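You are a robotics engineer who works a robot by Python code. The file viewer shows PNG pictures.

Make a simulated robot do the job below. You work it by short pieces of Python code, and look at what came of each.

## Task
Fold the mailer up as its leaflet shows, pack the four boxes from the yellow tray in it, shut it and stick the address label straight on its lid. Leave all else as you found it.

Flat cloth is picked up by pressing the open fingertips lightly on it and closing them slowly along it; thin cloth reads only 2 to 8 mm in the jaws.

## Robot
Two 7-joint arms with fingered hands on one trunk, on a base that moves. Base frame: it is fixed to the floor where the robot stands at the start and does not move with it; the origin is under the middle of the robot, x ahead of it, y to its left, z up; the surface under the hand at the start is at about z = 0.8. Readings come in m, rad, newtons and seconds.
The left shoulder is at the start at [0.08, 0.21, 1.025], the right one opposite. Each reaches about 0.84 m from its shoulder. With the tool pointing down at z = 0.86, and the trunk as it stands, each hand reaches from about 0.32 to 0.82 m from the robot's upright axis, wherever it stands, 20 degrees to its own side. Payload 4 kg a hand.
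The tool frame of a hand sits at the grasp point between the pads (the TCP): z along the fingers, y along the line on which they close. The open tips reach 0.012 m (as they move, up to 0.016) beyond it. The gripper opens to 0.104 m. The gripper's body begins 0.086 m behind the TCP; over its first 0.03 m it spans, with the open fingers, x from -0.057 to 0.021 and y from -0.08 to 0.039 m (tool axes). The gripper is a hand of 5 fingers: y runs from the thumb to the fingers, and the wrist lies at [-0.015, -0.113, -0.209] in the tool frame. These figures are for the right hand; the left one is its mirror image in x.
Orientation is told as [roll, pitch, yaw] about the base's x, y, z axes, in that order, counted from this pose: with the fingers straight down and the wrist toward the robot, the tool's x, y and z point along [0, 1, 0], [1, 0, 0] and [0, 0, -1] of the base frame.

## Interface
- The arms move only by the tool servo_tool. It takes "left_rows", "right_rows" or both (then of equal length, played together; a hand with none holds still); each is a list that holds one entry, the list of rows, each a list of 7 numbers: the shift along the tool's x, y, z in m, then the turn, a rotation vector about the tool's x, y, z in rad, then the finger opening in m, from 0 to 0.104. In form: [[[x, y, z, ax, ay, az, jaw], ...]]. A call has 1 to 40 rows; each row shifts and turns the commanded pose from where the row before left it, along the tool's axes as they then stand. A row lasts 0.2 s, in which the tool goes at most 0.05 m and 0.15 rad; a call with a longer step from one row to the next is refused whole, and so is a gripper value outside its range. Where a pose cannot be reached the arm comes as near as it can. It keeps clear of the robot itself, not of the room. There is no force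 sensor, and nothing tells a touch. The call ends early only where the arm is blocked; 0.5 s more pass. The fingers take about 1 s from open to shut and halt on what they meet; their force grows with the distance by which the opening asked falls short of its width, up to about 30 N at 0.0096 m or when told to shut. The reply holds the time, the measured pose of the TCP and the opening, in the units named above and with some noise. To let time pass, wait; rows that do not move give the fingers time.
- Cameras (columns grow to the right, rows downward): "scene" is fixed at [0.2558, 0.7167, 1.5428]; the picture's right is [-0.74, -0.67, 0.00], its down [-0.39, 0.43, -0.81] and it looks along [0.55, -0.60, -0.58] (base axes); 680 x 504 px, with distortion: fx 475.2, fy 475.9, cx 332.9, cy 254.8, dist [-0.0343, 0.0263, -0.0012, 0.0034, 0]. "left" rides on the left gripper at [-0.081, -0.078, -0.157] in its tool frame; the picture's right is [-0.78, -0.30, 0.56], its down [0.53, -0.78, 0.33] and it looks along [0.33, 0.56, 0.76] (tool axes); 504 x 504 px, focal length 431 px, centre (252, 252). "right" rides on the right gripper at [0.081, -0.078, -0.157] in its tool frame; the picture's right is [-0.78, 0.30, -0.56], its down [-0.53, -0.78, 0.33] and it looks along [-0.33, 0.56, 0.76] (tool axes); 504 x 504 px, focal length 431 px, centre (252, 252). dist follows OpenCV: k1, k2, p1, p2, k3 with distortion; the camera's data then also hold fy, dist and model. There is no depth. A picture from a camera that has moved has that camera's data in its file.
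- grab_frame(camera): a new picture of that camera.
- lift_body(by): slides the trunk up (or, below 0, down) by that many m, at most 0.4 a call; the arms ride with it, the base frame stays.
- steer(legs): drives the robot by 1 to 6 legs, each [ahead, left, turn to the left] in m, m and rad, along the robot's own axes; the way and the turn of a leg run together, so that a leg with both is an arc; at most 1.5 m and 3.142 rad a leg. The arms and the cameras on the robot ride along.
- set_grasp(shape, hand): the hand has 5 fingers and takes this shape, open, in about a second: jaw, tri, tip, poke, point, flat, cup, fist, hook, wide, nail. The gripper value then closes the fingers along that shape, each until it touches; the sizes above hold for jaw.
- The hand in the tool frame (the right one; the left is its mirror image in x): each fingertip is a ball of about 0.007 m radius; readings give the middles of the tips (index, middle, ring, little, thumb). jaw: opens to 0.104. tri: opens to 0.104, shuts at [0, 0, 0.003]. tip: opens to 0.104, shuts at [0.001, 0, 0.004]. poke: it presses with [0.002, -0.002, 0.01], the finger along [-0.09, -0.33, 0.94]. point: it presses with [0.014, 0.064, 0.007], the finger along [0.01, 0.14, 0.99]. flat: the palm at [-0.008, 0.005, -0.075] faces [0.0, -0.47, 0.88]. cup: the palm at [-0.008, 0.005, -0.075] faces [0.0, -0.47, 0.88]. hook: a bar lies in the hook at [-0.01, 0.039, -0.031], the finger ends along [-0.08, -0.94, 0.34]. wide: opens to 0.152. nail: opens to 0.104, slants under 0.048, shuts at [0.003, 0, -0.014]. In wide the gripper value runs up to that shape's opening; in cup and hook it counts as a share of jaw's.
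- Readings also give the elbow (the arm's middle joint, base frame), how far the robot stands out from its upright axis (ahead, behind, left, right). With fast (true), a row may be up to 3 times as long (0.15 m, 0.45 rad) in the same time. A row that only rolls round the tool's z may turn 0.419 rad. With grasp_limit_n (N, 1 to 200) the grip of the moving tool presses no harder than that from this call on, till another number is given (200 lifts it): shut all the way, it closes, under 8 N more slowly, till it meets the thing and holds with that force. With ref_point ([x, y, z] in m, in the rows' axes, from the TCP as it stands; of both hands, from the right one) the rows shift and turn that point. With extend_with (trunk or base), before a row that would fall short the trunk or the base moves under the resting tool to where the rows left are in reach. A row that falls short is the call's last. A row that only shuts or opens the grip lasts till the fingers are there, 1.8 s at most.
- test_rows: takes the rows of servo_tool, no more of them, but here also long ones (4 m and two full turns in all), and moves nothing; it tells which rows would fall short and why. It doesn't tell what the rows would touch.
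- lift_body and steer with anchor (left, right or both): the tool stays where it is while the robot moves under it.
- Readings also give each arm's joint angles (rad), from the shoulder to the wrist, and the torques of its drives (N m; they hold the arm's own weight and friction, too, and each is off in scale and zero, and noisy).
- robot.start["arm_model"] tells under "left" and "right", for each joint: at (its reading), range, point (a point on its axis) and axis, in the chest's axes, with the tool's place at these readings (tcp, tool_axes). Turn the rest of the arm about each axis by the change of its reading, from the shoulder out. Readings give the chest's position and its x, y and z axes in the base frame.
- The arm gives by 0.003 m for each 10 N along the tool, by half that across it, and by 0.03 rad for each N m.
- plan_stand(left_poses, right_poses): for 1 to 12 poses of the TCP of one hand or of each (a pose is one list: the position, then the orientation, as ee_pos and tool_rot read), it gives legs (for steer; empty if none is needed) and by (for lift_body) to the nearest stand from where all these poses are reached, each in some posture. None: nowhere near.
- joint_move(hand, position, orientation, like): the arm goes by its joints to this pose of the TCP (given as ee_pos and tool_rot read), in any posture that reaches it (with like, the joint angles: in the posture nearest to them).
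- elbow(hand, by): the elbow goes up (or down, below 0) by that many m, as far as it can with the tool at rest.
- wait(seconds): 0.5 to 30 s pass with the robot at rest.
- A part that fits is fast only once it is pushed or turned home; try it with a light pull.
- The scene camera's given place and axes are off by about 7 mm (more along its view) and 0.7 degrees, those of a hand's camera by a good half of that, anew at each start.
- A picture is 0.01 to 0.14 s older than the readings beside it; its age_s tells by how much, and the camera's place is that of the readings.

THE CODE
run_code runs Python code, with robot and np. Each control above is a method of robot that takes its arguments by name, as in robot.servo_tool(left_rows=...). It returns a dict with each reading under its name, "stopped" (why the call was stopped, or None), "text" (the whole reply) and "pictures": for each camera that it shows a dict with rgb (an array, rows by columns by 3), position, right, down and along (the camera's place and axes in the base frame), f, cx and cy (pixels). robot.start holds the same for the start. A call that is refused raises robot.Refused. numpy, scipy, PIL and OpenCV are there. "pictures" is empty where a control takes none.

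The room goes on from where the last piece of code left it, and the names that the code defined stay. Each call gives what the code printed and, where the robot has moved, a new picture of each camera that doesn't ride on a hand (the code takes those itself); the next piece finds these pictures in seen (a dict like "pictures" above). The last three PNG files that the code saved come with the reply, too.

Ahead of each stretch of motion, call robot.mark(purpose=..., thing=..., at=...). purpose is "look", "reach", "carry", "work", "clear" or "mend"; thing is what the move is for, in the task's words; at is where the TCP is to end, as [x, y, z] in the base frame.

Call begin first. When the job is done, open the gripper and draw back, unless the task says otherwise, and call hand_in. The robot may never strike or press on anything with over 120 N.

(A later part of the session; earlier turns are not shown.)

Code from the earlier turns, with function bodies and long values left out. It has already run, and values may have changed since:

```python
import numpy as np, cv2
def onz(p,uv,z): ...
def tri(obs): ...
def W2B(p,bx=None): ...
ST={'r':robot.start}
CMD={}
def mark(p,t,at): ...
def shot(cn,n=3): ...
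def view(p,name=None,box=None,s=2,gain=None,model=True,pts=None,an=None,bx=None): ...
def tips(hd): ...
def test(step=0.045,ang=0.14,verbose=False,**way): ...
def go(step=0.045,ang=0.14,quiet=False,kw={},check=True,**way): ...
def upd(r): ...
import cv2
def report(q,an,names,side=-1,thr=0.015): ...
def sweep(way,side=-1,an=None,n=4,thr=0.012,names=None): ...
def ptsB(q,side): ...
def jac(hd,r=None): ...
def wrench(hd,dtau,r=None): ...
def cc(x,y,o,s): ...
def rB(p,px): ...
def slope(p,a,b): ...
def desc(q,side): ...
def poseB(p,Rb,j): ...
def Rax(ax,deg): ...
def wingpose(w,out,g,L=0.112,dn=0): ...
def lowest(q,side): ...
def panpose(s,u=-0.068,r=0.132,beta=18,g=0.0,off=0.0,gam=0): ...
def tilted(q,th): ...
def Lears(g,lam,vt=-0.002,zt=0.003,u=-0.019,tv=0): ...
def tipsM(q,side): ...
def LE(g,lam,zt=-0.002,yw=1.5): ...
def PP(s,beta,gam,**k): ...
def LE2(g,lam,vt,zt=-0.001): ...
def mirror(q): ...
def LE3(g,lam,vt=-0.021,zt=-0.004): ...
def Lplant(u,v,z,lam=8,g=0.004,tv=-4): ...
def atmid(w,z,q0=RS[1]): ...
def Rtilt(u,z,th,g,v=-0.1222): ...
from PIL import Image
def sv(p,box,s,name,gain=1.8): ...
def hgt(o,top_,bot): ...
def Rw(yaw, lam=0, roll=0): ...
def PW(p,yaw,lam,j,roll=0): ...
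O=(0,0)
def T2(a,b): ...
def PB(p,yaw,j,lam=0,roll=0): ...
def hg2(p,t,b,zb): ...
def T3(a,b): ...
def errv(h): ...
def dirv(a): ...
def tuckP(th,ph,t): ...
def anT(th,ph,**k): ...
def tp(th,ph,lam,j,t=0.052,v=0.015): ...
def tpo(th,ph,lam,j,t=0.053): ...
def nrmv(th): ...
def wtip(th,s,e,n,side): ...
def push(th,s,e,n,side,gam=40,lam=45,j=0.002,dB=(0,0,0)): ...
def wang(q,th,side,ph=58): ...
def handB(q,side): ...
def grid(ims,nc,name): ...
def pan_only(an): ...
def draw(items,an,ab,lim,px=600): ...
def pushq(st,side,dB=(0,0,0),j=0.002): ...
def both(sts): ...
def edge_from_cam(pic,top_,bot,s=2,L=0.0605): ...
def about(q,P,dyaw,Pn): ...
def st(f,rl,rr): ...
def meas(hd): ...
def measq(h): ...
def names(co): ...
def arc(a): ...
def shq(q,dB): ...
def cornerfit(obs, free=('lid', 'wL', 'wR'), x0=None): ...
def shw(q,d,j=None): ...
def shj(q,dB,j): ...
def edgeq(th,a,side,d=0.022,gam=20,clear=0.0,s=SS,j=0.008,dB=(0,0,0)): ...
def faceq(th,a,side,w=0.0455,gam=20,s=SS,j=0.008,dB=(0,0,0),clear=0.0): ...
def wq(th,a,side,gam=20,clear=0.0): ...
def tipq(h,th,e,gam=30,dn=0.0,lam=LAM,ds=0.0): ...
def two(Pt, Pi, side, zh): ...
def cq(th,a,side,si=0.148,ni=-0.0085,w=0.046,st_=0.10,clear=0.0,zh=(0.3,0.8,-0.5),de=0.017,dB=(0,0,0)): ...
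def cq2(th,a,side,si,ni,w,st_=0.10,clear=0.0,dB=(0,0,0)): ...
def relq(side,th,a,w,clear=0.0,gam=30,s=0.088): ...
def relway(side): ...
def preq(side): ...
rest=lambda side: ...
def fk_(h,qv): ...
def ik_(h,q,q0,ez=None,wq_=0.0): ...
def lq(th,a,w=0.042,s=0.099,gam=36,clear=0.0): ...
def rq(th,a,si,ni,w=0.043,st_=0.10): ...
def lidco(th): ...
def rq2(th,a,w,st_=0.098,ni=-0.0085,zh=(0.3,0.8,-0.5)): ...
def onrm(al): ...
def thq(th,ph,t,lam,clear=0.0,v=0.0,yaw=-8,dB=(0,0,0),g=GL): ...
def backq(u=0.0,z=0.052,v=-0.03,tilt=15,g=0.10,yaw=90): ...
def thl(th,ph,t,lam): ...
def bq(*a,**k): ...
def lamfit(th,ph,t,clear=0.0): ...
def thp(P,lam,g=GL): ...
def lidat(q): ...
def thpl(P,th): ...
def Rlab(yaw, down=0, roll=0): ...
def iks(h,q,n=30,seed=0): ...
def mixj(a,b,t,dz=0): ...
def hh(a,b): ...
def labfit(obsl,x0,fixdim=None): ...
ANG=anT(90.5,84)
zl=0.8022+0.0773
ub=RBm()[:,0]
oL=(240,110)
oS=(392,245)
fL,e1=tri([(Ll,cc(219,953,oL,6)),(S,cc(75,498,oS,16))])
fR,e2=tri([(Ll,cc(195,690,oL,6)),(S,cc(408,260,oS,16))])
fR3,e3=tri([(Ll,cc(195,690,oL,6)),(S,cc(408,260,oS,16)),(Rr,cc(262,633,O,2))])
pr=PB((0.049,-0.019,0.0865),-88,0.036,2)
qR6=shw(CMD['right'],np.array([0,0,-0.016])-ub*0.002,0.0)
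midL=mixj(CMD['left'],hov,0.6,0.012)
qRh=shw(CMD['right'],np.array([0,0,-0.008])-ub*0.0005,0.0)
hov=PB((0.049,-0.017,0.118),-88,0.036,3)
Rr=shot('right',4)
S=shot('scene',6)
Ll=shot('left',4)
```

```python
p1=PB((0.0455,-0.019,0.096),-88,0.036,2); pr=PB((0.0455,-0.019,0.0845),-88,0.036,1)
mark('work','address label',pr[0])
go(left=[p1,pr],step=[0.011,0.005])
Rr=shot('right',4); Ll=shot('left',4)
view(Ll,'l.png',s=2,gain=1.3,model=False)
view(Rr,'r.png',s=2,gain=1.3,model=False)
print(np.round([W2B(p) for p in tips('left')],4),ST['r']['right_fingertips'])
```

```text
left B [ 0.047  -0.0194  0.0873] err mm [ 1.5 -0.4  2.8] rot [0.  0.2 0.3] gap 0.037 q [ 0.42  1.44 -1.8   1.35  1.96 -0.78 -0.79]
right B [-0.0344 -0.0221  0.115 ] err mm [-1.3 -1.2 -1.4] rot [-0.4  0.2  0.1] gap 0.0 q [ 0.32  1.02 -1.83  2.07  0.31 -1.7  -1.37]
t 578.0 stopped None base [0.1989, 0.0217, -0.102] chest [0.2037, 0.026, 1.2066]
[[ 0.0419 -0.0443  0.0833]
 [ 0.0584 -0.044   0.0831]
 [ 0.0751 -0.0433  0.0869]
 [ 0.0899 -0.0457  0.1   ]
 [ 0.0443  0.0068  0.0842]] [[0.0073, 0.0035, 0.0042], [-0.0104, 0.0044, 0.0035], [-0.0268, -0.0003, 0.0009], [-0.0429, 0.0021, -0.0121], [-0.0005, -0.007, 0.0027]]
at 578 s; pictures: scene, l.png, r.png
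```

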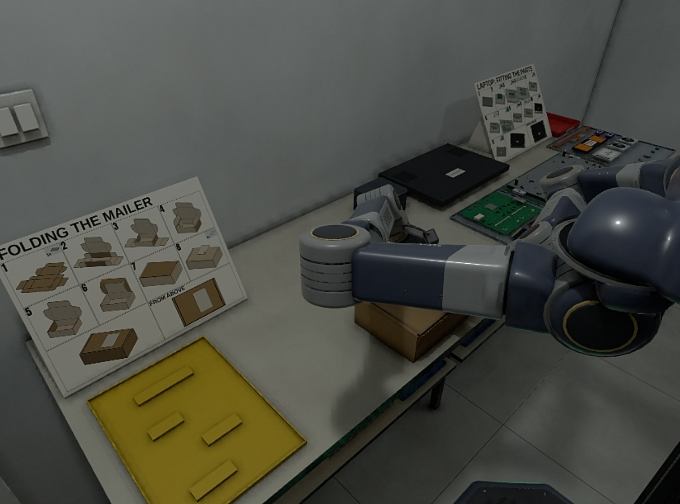

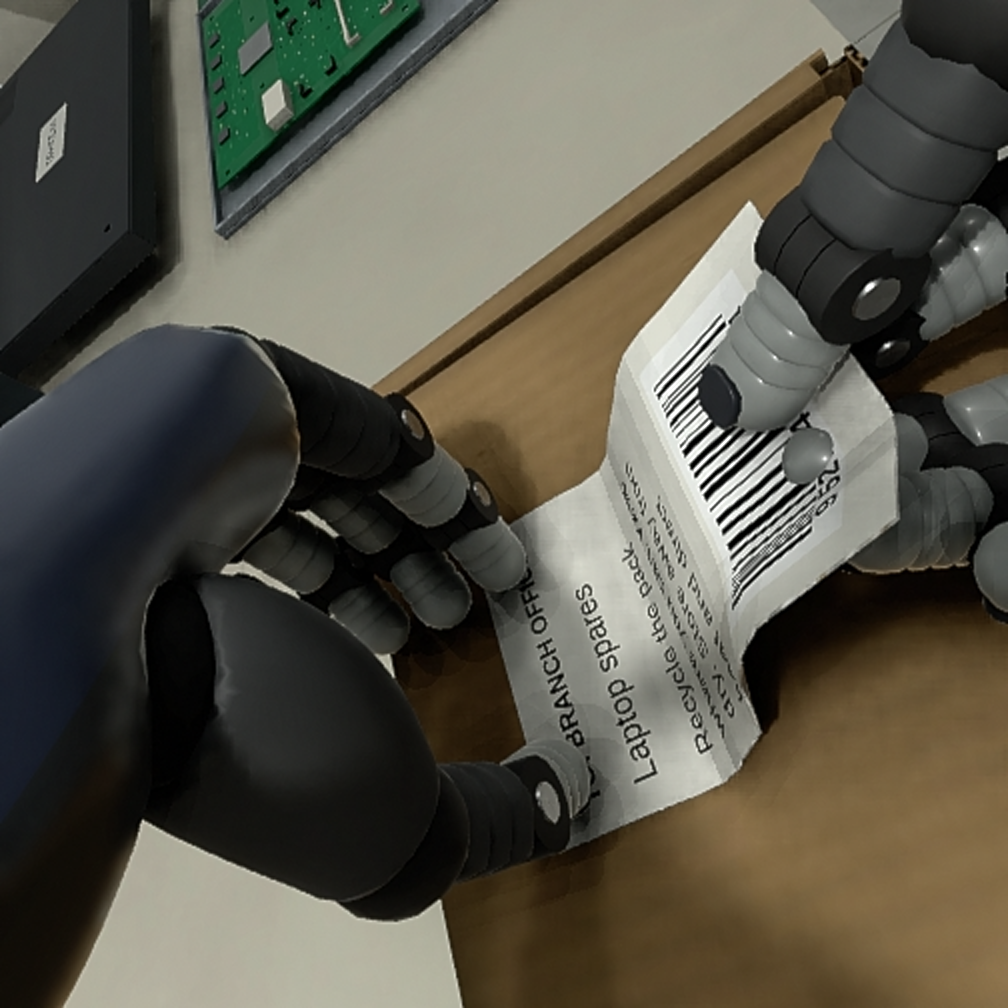

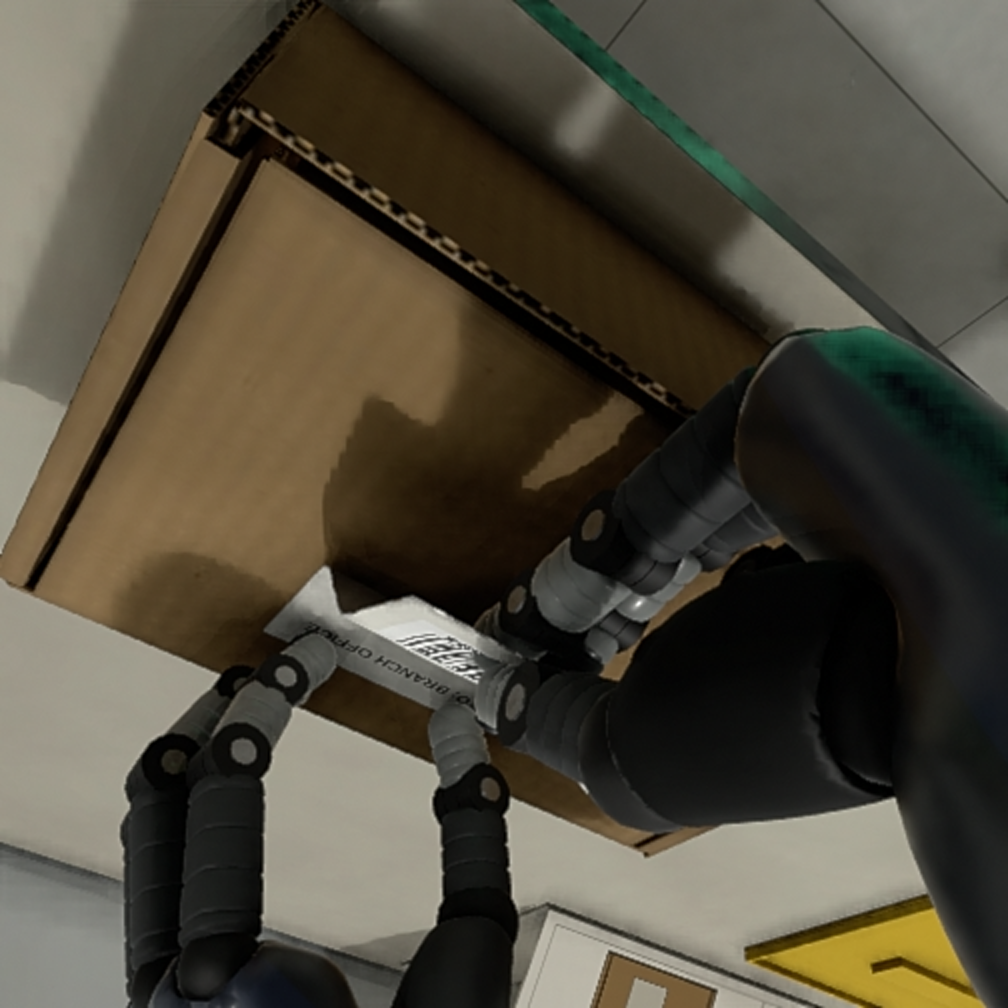

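```python
for nm,px in [('L1',(570,848)),('L2',(724,783)),('R1',(511,524)),('R2',(601,470)),('F1',(491,602)),('F2',(524,733)),('back1',(393,660)),('back2',(465,1005))]:
    print(nm,np.round(W2B(onz(Ll,cc(*px,O,2),zl)),4))
for nm,px in [('fR',(263,632)),('R2',(327,566)),('far',(430,711))]:
    print(nm,np.round(W2B(onz(Rr,cc(*px,O,2),zl)),4))
q=CMD['right']
o1=shw(q,np.array([0,0,0.003])-ub*0.002,0.016)
o2=shw(q,np.array([0,0,0.004])-ub*0.02,0.022)
o3=shw(q,np.array([0,0,0.008])-ub*0.05,0.025)
for o in(o1,o2,o3): print(report(o,ANG,['lid','f'],-1,0.03))
print(test(right=[o1,o2,o3],verbose=True))
```

```text
L1 [0.0489 0.0187 0.0773]
L2 [0.0138 0.0193 0.0773]
R1 [ 0.0392 -0.0567  0.0773]
R2 [ 0.0127 -0.0562  0.0773]
F1 [ 0.0506 -0.0404  0.0773]
F2 [ 0.0518 -0.0073  0.0773]
back1 [ 0.0823 -0.0403  0.0773]
back2 [0.082  0.0383 0.0773]
fR [ 0.0522 -0.0596  0.0773]
R2 [ 0.0127 -0.059   0.0773]
far [0.0539 0.0001 0.0773]
i[lid:10@8 f:12@9] m[lid:11@8 f:14@9] r[lid:13@8 f:15@8] l[lid:20@8 f:18@8]
i[lid:12@5 f:9@7] m[lid:13@6 f:10@8] r[lid:15@5 f:13@7] l[lid:25@4 f:21@6]
i[lid:23@1 f:18@3] m[lid:24@1 f:19@3] r[lid:28@1 f:22@3]
3 rows: every row is in reach
True
at 578 s; pictures: scene
```

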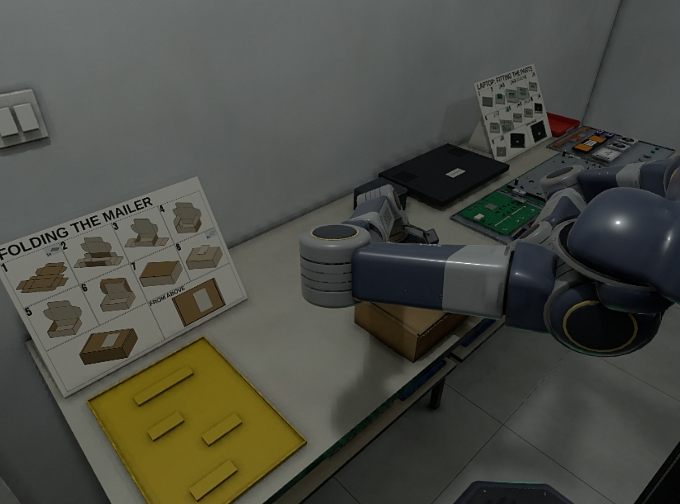

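```python
mark('clear','address label',o3[0])
go(right=[shw(q,np.array([0,0,0.001]),0.008),o1],step=0.002,kw=dict(grasp_limit_n=200))
Ll1=shot('left',3); view(Ll1,'l1.png',s=2,gain=1.3,model=False)
print(ST['r']['right_fingertips'])
```

```text
left B [ 0.0467 -0.0192  0.0878] err mm [ 1.2 -0.2  3.3] rot [0.1 0.2 0.4] gap 0.0363 q [ 0.41  1.44 -1.8   1.35  1.96 -0.79 -0.78]
right B [-0.0357 -0.0211  0.119 ] err mm [-0.5 -0.2 -0.4] rot [-0.4 -0.   0.1] gap 0.0172 q [ 0.31  1.03 -1.82  2.08  0.31 -1.71 -1.37]
t 579.7 stopped None base [0.1989, 0.0217, -0.102] chest [0.2023, 0.0265, 1.2058]
[[0.0065, 0.0152, 0.0043], [-0.0106, 0.015, 0.0051], [-0.0273, 0.0151, -0.0004], [-0.0428, 0.0168, -0.0114], [-0.0008, -0.0163, 0.003]]
at 580 s; pictures: scene, l1.png
```

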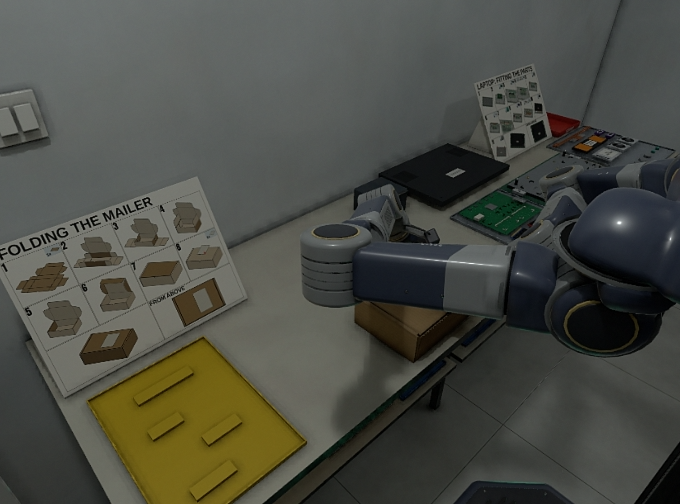

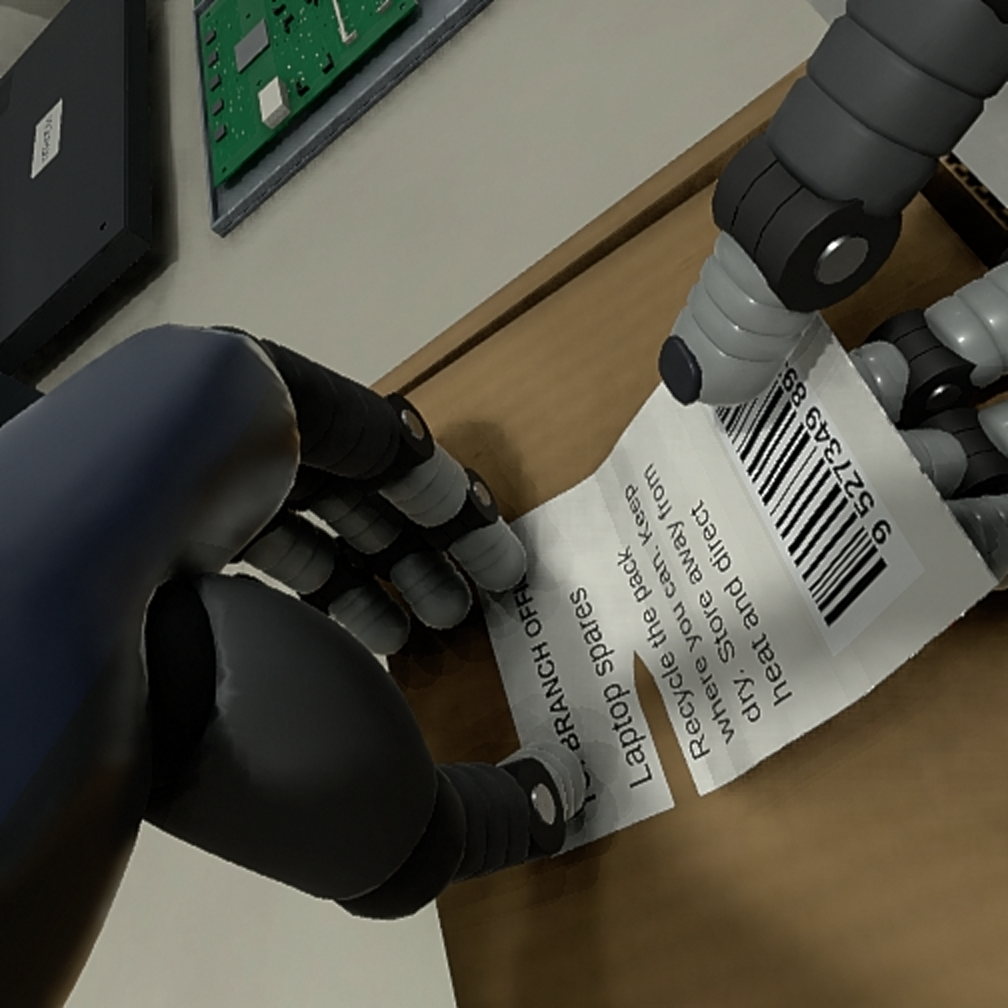

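```python
o2=shw(q,np.array([0,0,0.001])-ub*0.022,0.02)
o3=shw(q,np.array([0,0,0.004])-ub*0.052,0.025)
mark('clear','address label',o3[0])
go(right=[o2,o3],step=[0.007,0.01])
Ll=shot('left',3); view(Ll,'l.png',s=2,gain=1.3,model=False)
Rr=shot('right',3); view(Rr,'r.png',s=2,gain=1.3,model=False)
```

```text
left B [ 0.0467 -0.0193  0.0876] err mm [ 1.2 -0.3  3.1] rot [0.1 0.2 0.4] gap 0.0372 q [ 0.41  1.44 -1.8   1.35  1.96 -0.79 -0.78]
right B [-0.0872 -0.0214  0.1196] err mm [-2.1 -0.5 -0.8] rot [-0.4 -0.1  0.2] gap 0.025 q [ 0.24  0.96 -1.89  2.18  0.24 -1.86 -1.26]
t 581.5 stopped None base [0.1989, 0.0217, -0.102] chest [0.2023, 0.0266, 1.2058]
at 582 s; pictures: scene, l.png, r.png
```

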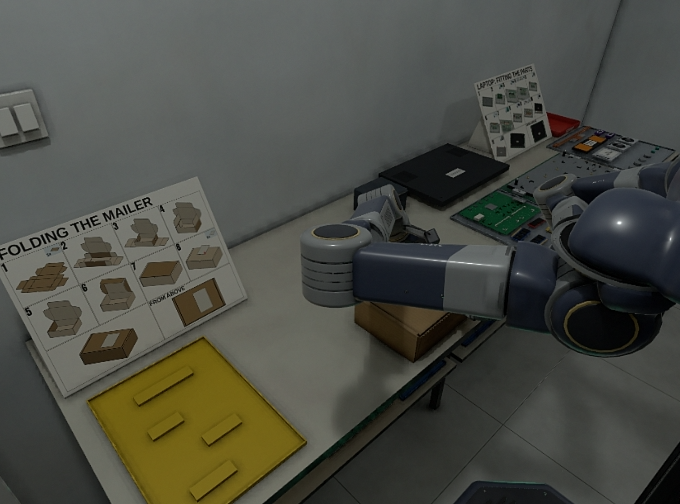

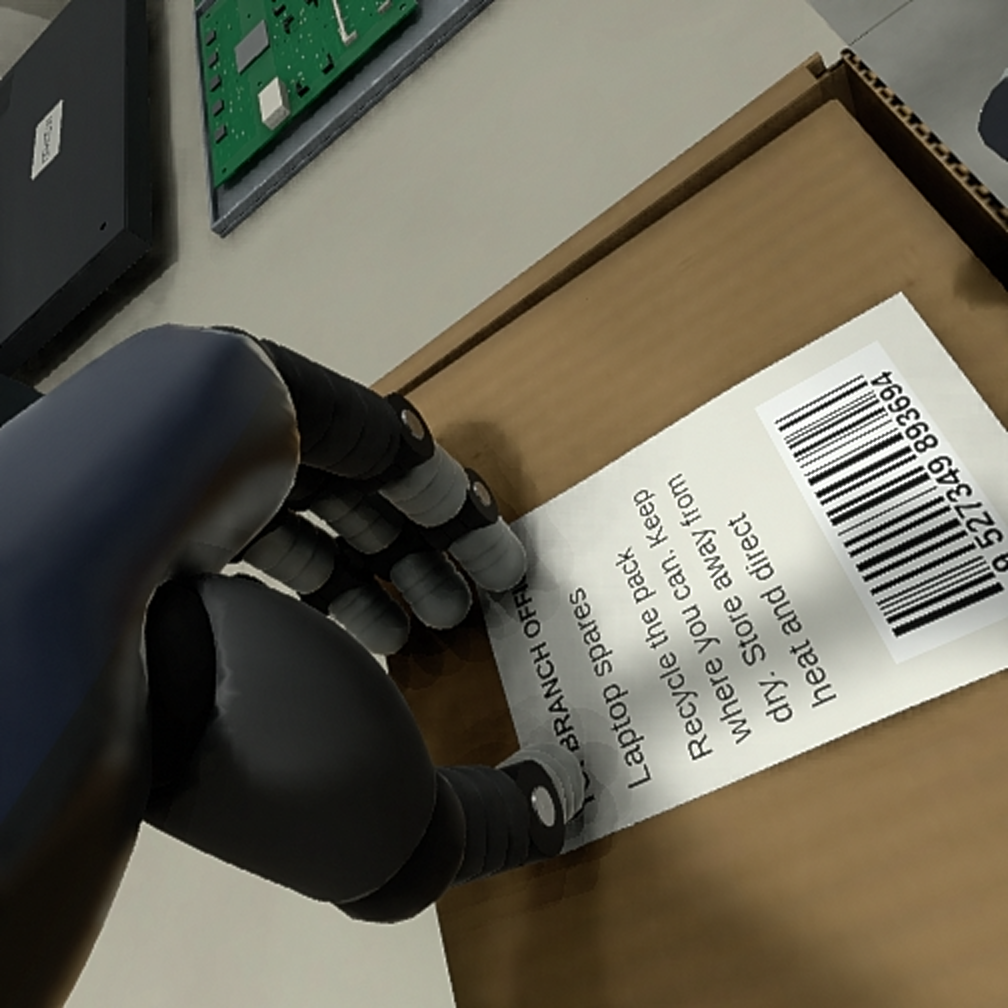

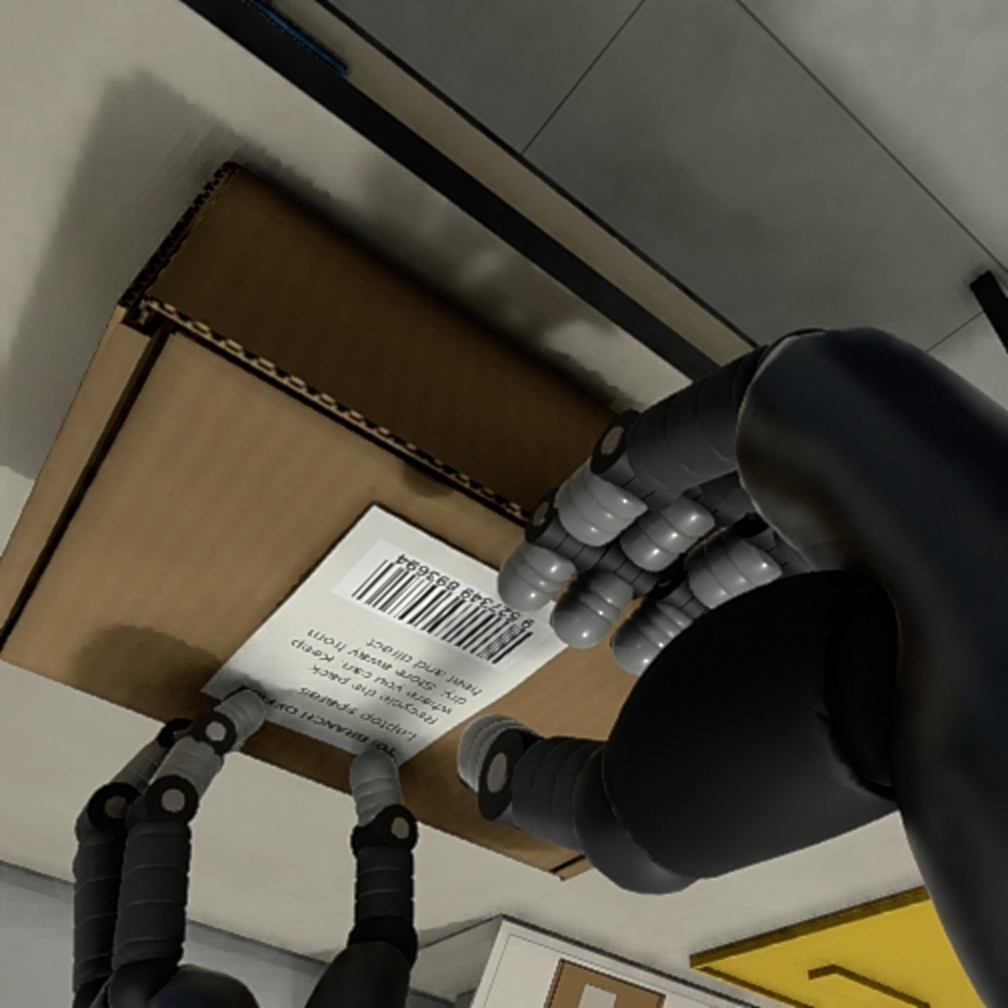

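```python
for nm,px in [('nR',(902,292)),('R1',(513,523)),('L1',(570,851)),('L2',(1006,669))]:
    print(nm,np.round(W2B(onz(Ll,cc(*px,O,2),zl-0.0005)),4))
def dab(u,v,z): return PB((u,v,z),-88,0.036,1)
restR=(np.array([0.56,-0.27,0.99]),Rlab(0,15),0.06)
rA=shw(CMD['right'],np.array([0,-0.05,0.03]),0.035)
UP=0.099
wl=[dab(0.043,-0.014,UP),dab(0.031,0.004,UP),dab(0.029,0.006,0.0842)]
wr=[rA,mixj(rA,restR,0.55),restR]
print(test(left=wl,right=wr,verbose=True))
seq=[(-0.009,0.006,0.0825),(-0.009,-0.019,0.0825),(-0.049,-0.019,0.081),(-0.049,0.006,0.081)]
print(test(left=[dab(*s) for s in seq],right=[restR,None,None,None],verbose=True))
mark('work','address label',wl[-1][0])
go(left=wl[:2],right=[rA,mixj(rA,restR,0.55)],step=[0.03,0.04])
go(left=[wl[2]],right=[restR],step=0.03)
Ll=shot('left',3); view(Ll,'l.png',s=2,gain=1.3,model=False)
print(np.round([W2B(p) for p in tips('left')],4))
```

```text
nR [-0.0609 -0.0547  0.0768]
R1 [ 0.0386 -0.0567  0.0768]
L1 [0.0488 0.0193 0.0768]
L2 [-0.0387  0.0206  0.0768]
7 rows: right hand would fall short: row 5, 6, 7 (row 5: the arm would meet the robot's body; short by 0.019 m and 0.017 rad; another posture of the arm reaches the last pose; with extend_with the robot looks for a place from which the rows are in reach)
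False
9 rows: right hand would fall short: row 4, 5, 6 (row 4: the arm would meet the robot's body; short by 0.01 m and 0.0 rad; another posture of the arm reaches the last pose; with extend_with the robot looks for a place from which the rows are in reach)
False
5 rows: right hand would fall short: row 5 (row 5: the arm would meet the robot's body; short by 0.019 m and 0.017 rad; the last pose is in reach with the trunk moved by 0.05 m; with extend_with the robot looks for a place from which the rows are in reach)
Traceback (most recent call last):
  File "code321", line 13, in <module>
    go(left=wl[:2],right=[rA,mixj(rA,restR,0.55)],step=[0.03,0.04])
    ~~^^^^^^^^^^^^^^^^^^^^^^^^^^^^^^^^^^^^^^^^^^^^^^^^^^^^^^^^^^^^^
  File "code24", line 9, in go
    if check and not test(step,ang,**way): raise RuntimeError('test failed')
                                           ^^^^^^^^^^^^^^^^^^^^^^^^^^^^^^^^^
RuntimeError: test failed
at 582 s; pictures: scene
```

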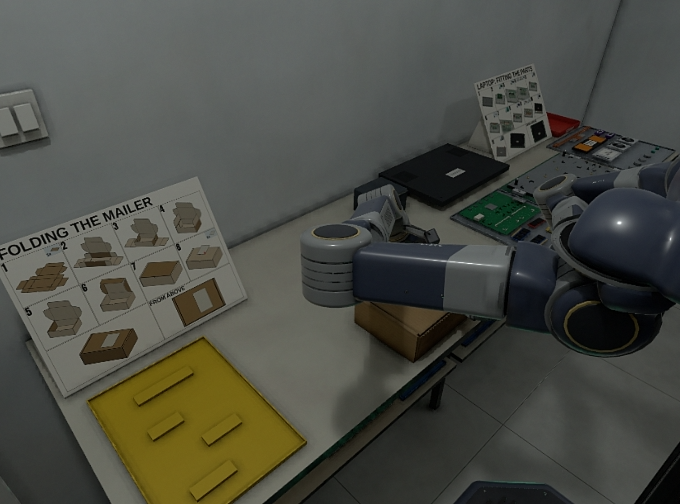

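```python
restR=(np.array([0.68,-0.28,0.985]),Rlab(0,15),0.06)
qr=CMD['right']; rA=shw(qr,np.array([0.012,-0.07,0.03]),0.035)
wl=[dab(0.0455,-0.019,0.094),dab(0.037,-0.006,0.101),dab(0.029,0.006,0.094),dab(0.029,0.006,0.0842)]
wr=[rA,mixj(rA,restR,0.33),mixj(rA,restR,0.67),restR]
print([round(hh(a,b),3) for a,b in zip(wl,wr)]); sweep([qr]+wr,-1,thr=0.012)
ok=test(left=wl+[dab(*s) for s in seq],right=wr+[None]*4,verbose=True)
if ok:
    mark('work','address label',wl[-1][0])
    go(left=wl,right=wr,step=0.03)
    Ll=shot('left',3); view(Ll,'l.png',s=2,gain=1.3,model=False)
    print(np.round([W2B(p) for p in tips('left')],4))
```

```text
[np.float64(0.087), np.float64(0.077), np.float64(0.114), np.float64(0.168)]
12 rows: every row is in reach
left B [0.0301 0.0047 0.0871] err mm [ 1.1 -1.3  2.9] rot [-0.  -0.1  0.2] gap 0.0352 q [ 0.51  1.46 -1.82  1.46  1.95 -0.77 -0.78]
right B [ 0.0547 -0.2545  0.1823] err mm [-4.7  1.2 -0.5] rot [-0.1 -0.  -0.3] gap 0.0585 q [ 1.24  1.55 -1.79  2.12  0.86 -0.98 -2.12]
t 585.1 stopped None base [0.1989, 0.0217, -0.102] chest [0.2027, 0.0261, 1.2025]
[[ 0.025  -0.0202  0.0831]
 [ 0.0415 -0.02    0.083 ]
 [ 0.0582 -0.0193  0.0869]
 [ 0.0729 -0.0217  0.1   ]
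 [ 0.029   0.0298  0.0834]]
at 585 s; pictures: scene, l.png
```

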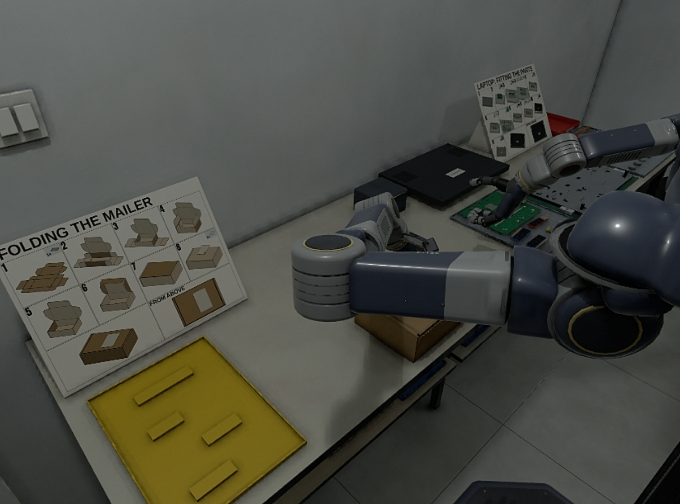

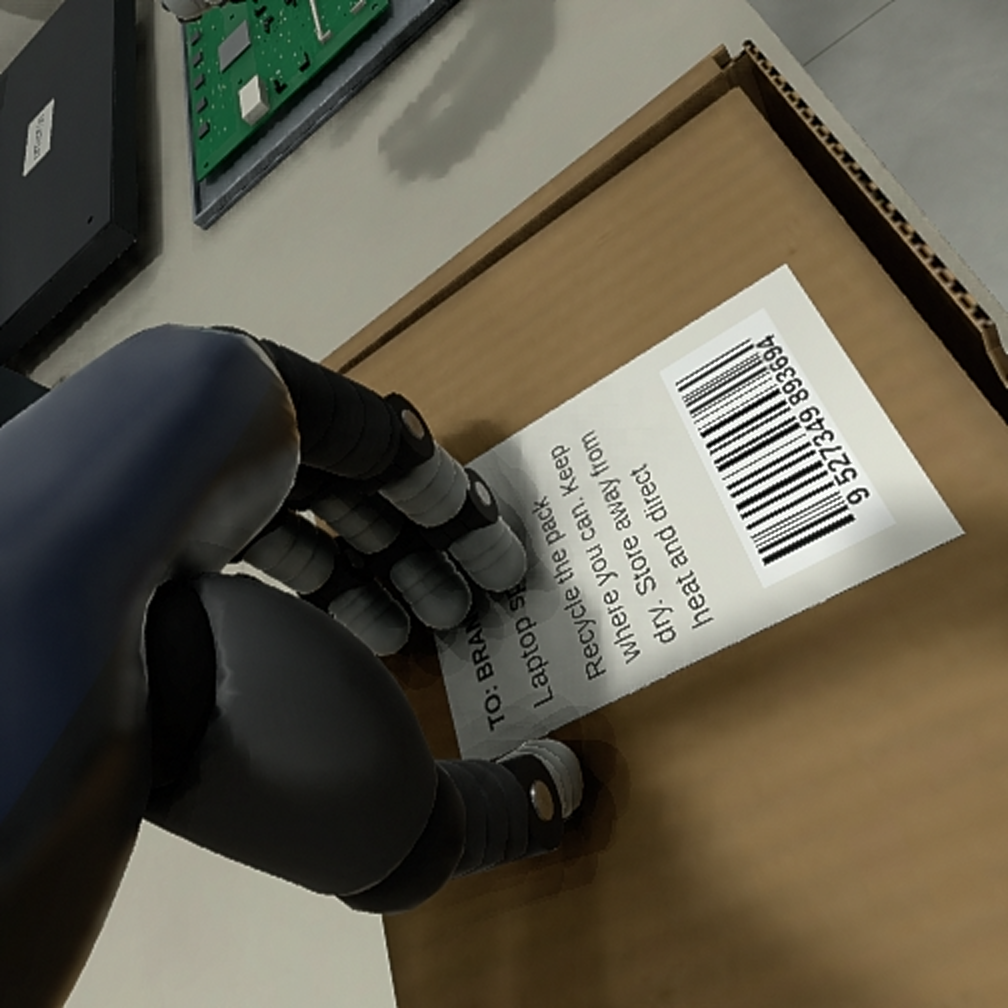

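```python
cur=(0.029,0.006,0.0842)
for s in seq:
    w=[dab(cur[0],cur[1],0.094),dab((cur[0]+s[0])/2,(cur[1]+s[1])/2,0.099),dab(s[0],s[1],0.092),dab(*s)]
    mark('work','address label',w[-1][0])
    go(left=w,step=[0.012,0.025,0.025,0.006],quiet=True)
    print(s,np.round(errv('left')*1000,1),np.round([W2B(p) for p in tips('left')[[0,1,4]]],4).tolist())
    cur=s
Ll=shot('left',3); view(Ll,'l.png',s=2,gain=1.3,model=False)
```

```text
(-0.009, 0.006, 0.0825) [2.2 0.1 2.4] [[-0.0118, -0.0187, 0.081], [0.0047, -0.0184, 0.0808], [-0.0081, 0.0322, 0.0814]]
(-0.009, -0.019, 0.0825) [ 2.3 -0.5  3.3] [[-0.0116, -0.0442, 0.0818], [0.0049, -0.0439, 0.0816], [-0.0081, 0.007, 0.0827]]
(-0.049, -0.019, 0.081) [ 2.7 -0.7  4. ] [[-0.0512, -0.0443, 0.081], [-0.0347, -0.0441, 0.0808], [-0.0457, 0.0065, 0.0814]]
(-0.049, 0.006, 0.081) [ 0.7 -0.9  3.6] [[-0.0533, -0.0197, 0.0806], [-0.0368, -0.0195, 0.0805], [-0.0487, 0.0309, 0.0815]]
at 591 s; pictures: scene, l.png
```

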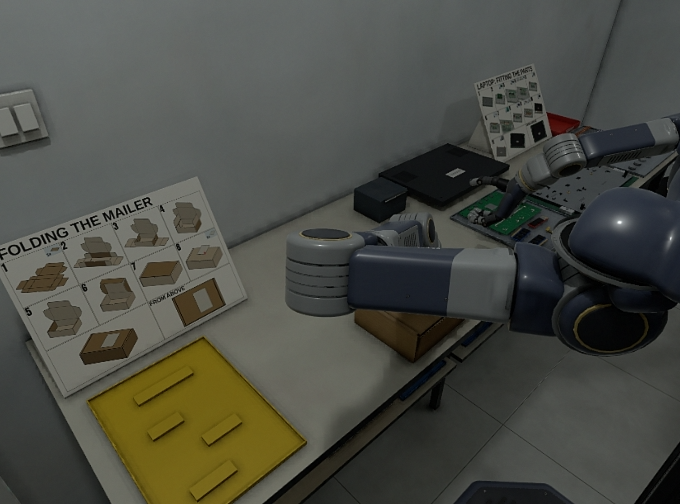

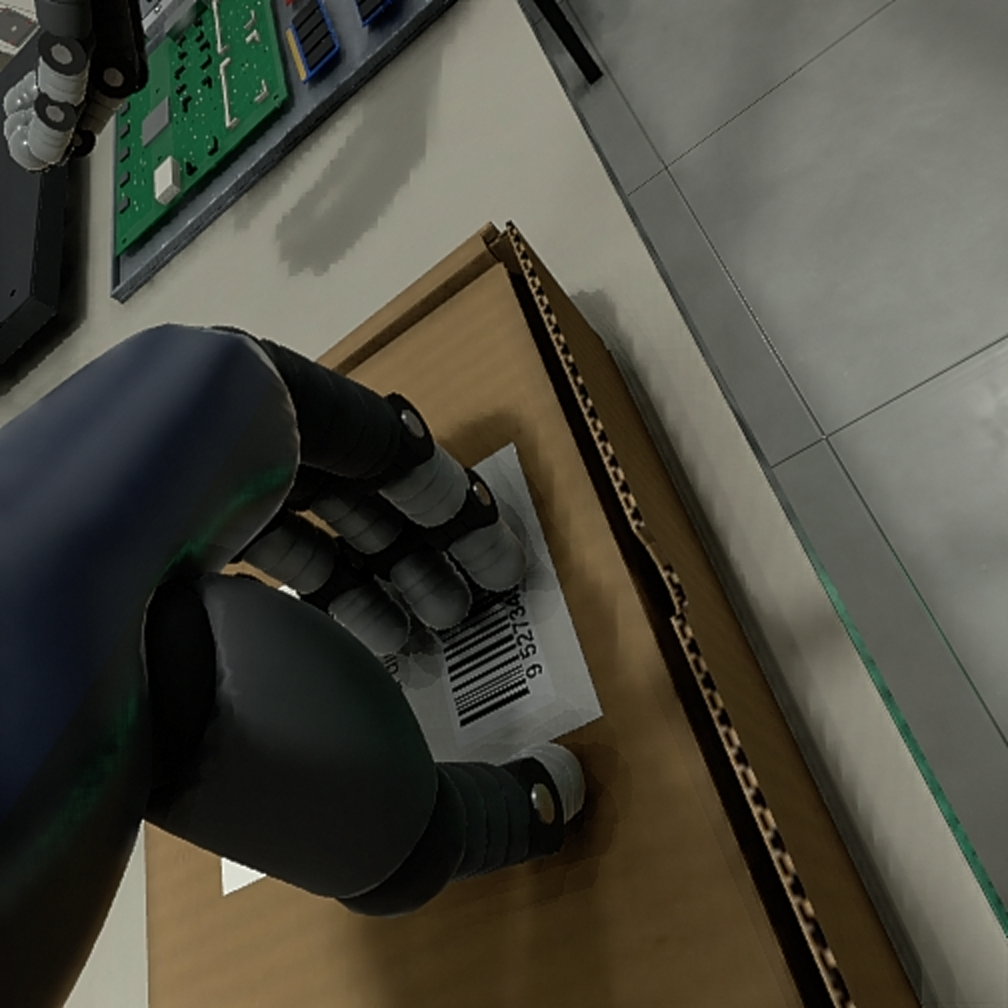

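```python
up=dab(-0.049,0.006,0.10)
endL=PW((0.70,0.17,0.985),-94,22,0.09)
w=[up,mixj(up,endL,0.4,0.02),endL]
mark('clear','mailer',endL[0])
go(left=w,step=[0.01,0.025,0.035])
S=shot('scene',10); Ll=shot('left',6); Rr=shot('right',3)
view(Ll,'l.png',s=2,gain=1.3,model=False)
view(S,'s.png',box=(345,235,500,370),s=8,gain=1.6,model=False)
view(S,'all.png',s=2,gain=1.7,model=False)
```

```text
left B [0.0457 0.1961 0.185 ] err mm [0.9 1.7 2.2] rot [-0.5  0.1  0.2] gap 0.0896 q [ 1.07  1.33 -1.51  1.33  2.34 -1.32 -1.42]
right B [ 0.055  -0.2541  0.1825] err mm [-4.4  1.7 -0.3] rot [-0.2  0.1 -0.3] gap 0.0585 q [ 1.24  1.54 -1.8   2.12  0.86 -0.98 -2.11]
t 593.6 stopped None base [0.1989, 0.0217, -0.102] chest [0.2035, 0.0259, 1.2031]
at 594 s; pictures: scene, l.png, s.png, all.png
```

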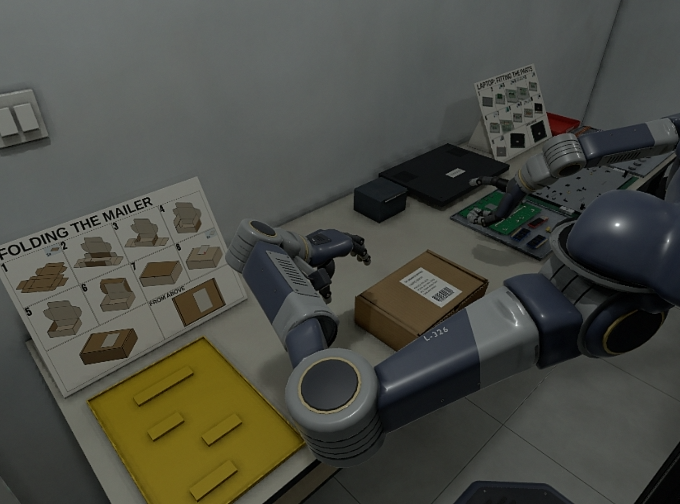

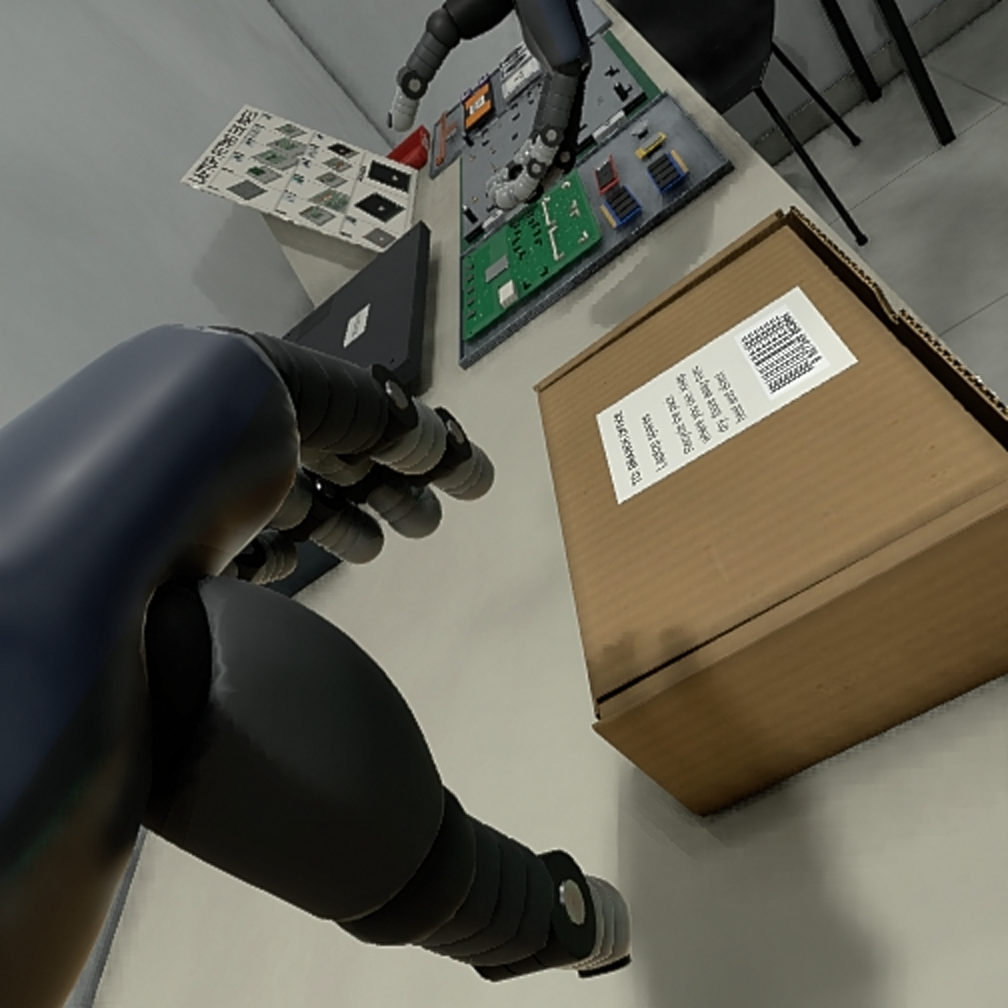

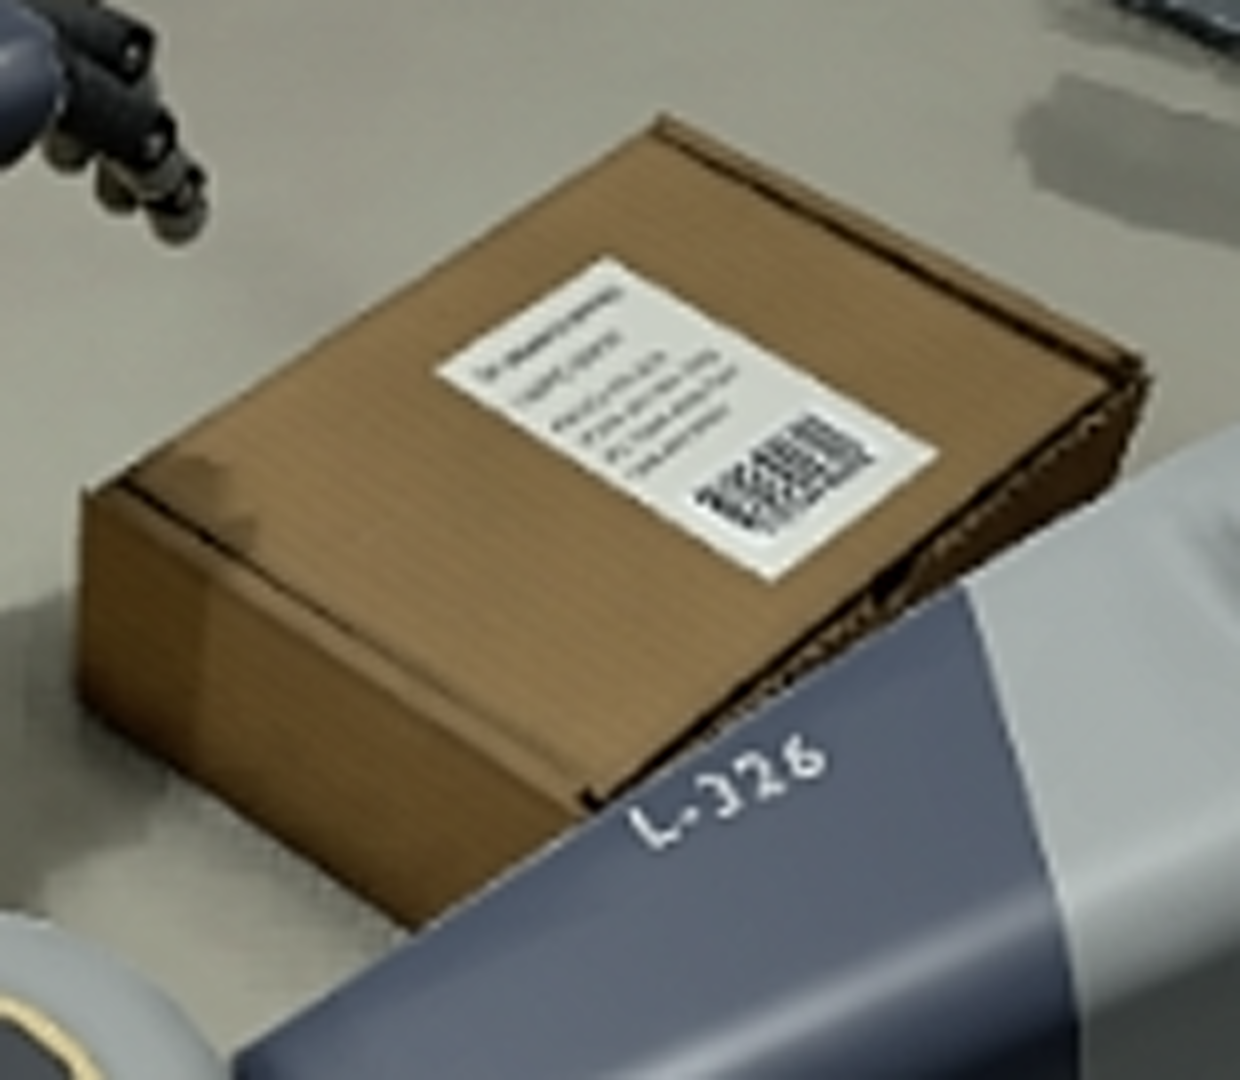

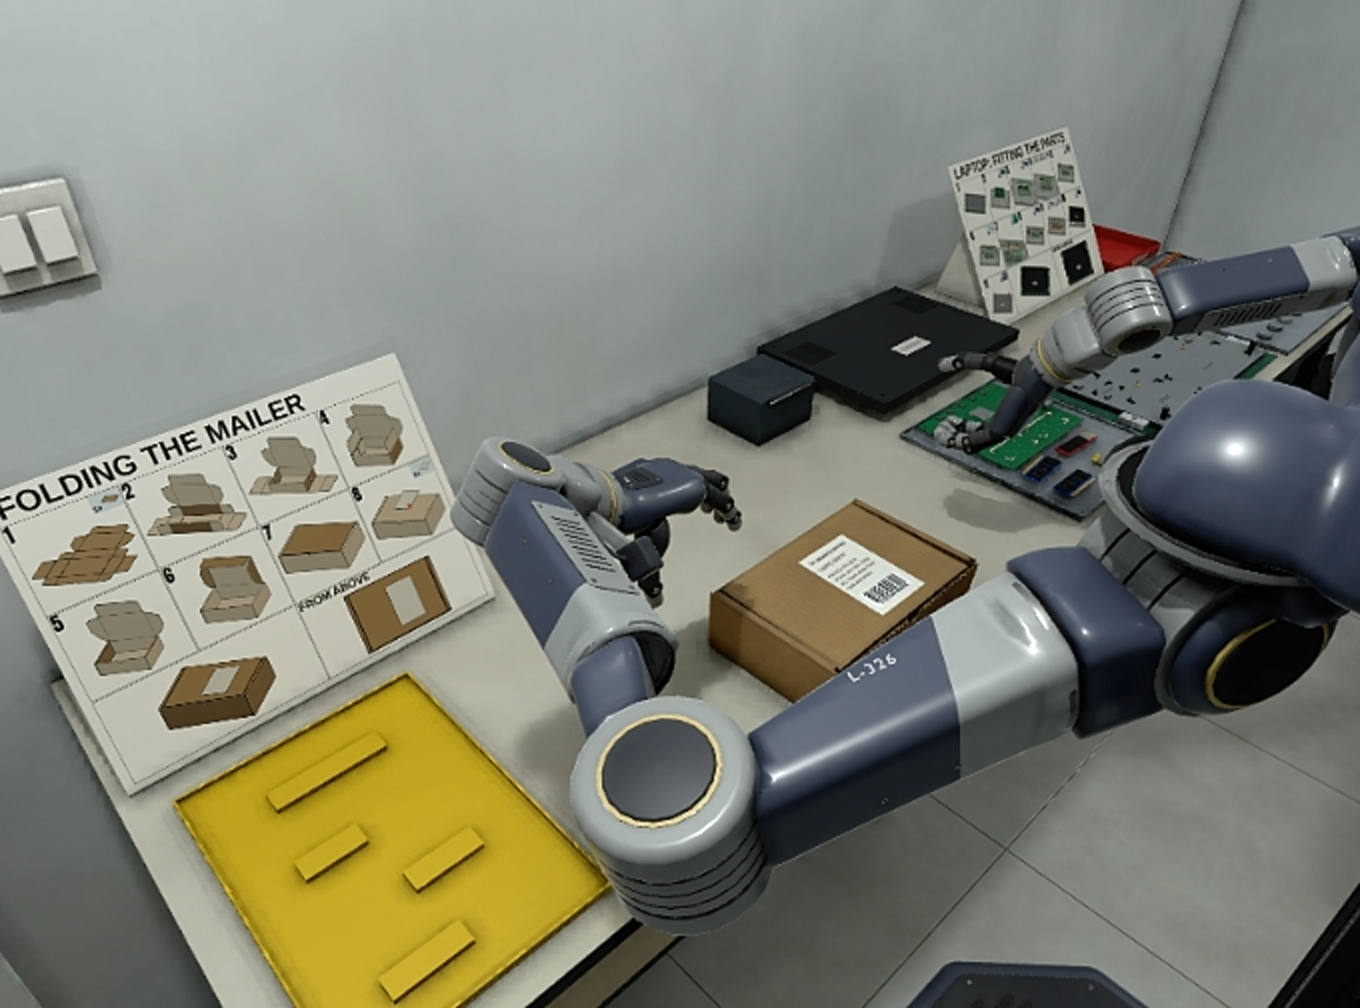

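```python
Lb=Ll
upd(robot.wait(seconds=6))
S=shot('scene',10); Ll=shot('left',6)
oS=(345,235); zz=zl-0.001
P={k:W2B(onz(S,cc(*px,oS,8),zz)) for k,px in dict(fL=(432,371),fR=(606,254),nR=(942,452),nL=(771,583),lidBL=(128,480),lidBR=(655,128),lidFR=(1112,383),lidFL=(595,795)).items()}
Q={k:W2B(onz(Lb,cc(*px,O,2),zz)) for k,px in dict(fR=(596,415),fL=(618,504),nL=(858,362),nR=(799,286),b1=(540,395),b2=(596,700)).items()}
an=lambda a,b:round(float(np.degrees(np.arctan2(*(b-a)[1::-1]))),1)
print('scene label long',an(P['nL'],P['fL']),an(P['nR'],P['fR']),'short',an(P['fR'],P['fL']),an(P['nR'],P['nL']),'| lid sides',an(P['lidFL'],P['lidBL']),an(P['lidFR'],P['lidBR']),'back/front',an(P['lidBR'],P['lidBL']),an(P['lidFR'],P['lidFL']))
print('left label long',an(Q['nL'],Q['fL']),an(Q['nR'],Q['fR']),'short',an(Q['fR'],Q['fL']),an(Q['nR'],Q['nL']),'lid back',an(Q['b1'],Q['b2']))
print('centre',np.round(np.mean([P[k] for k in('fL','fR','nL','nR')],0),4))
print('change over 6 s',np.abs(Ll['rgb'][100:260,260:500].astype(float)-Lb['rgb'][100:260,260:500]).mean())
s0=robot.start['pictures']['scene']['rgb']
im=np.vstack([np.clip(s0*1.7,0,255),np.clip(S['rgb']*1.7,0,255)]).astype(np.uint8)
Image.fromarray(cv2.resize(im,None,fx=1.5,fy=1.5,interpolation=cv2.INTER_CUBIC)).save('cmp.png')
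view(Ll,'l.png',box=(250,90,504,420),s=3,gain=1.3,model=False); None
```

```text
scene label long -2.2 -2.8 short 89.9 89.4 | lid sides -1.4 -2.8 back/front 90.6 89.8
left label long -3.4 -4.3 short 89.1 88.9 lid back 90.1
centre [-0.0063 -0.0167  0.0763]
change over 6 s 6.882556423611111
at 600 s; pictures: scene, cmp.png, l.png
```

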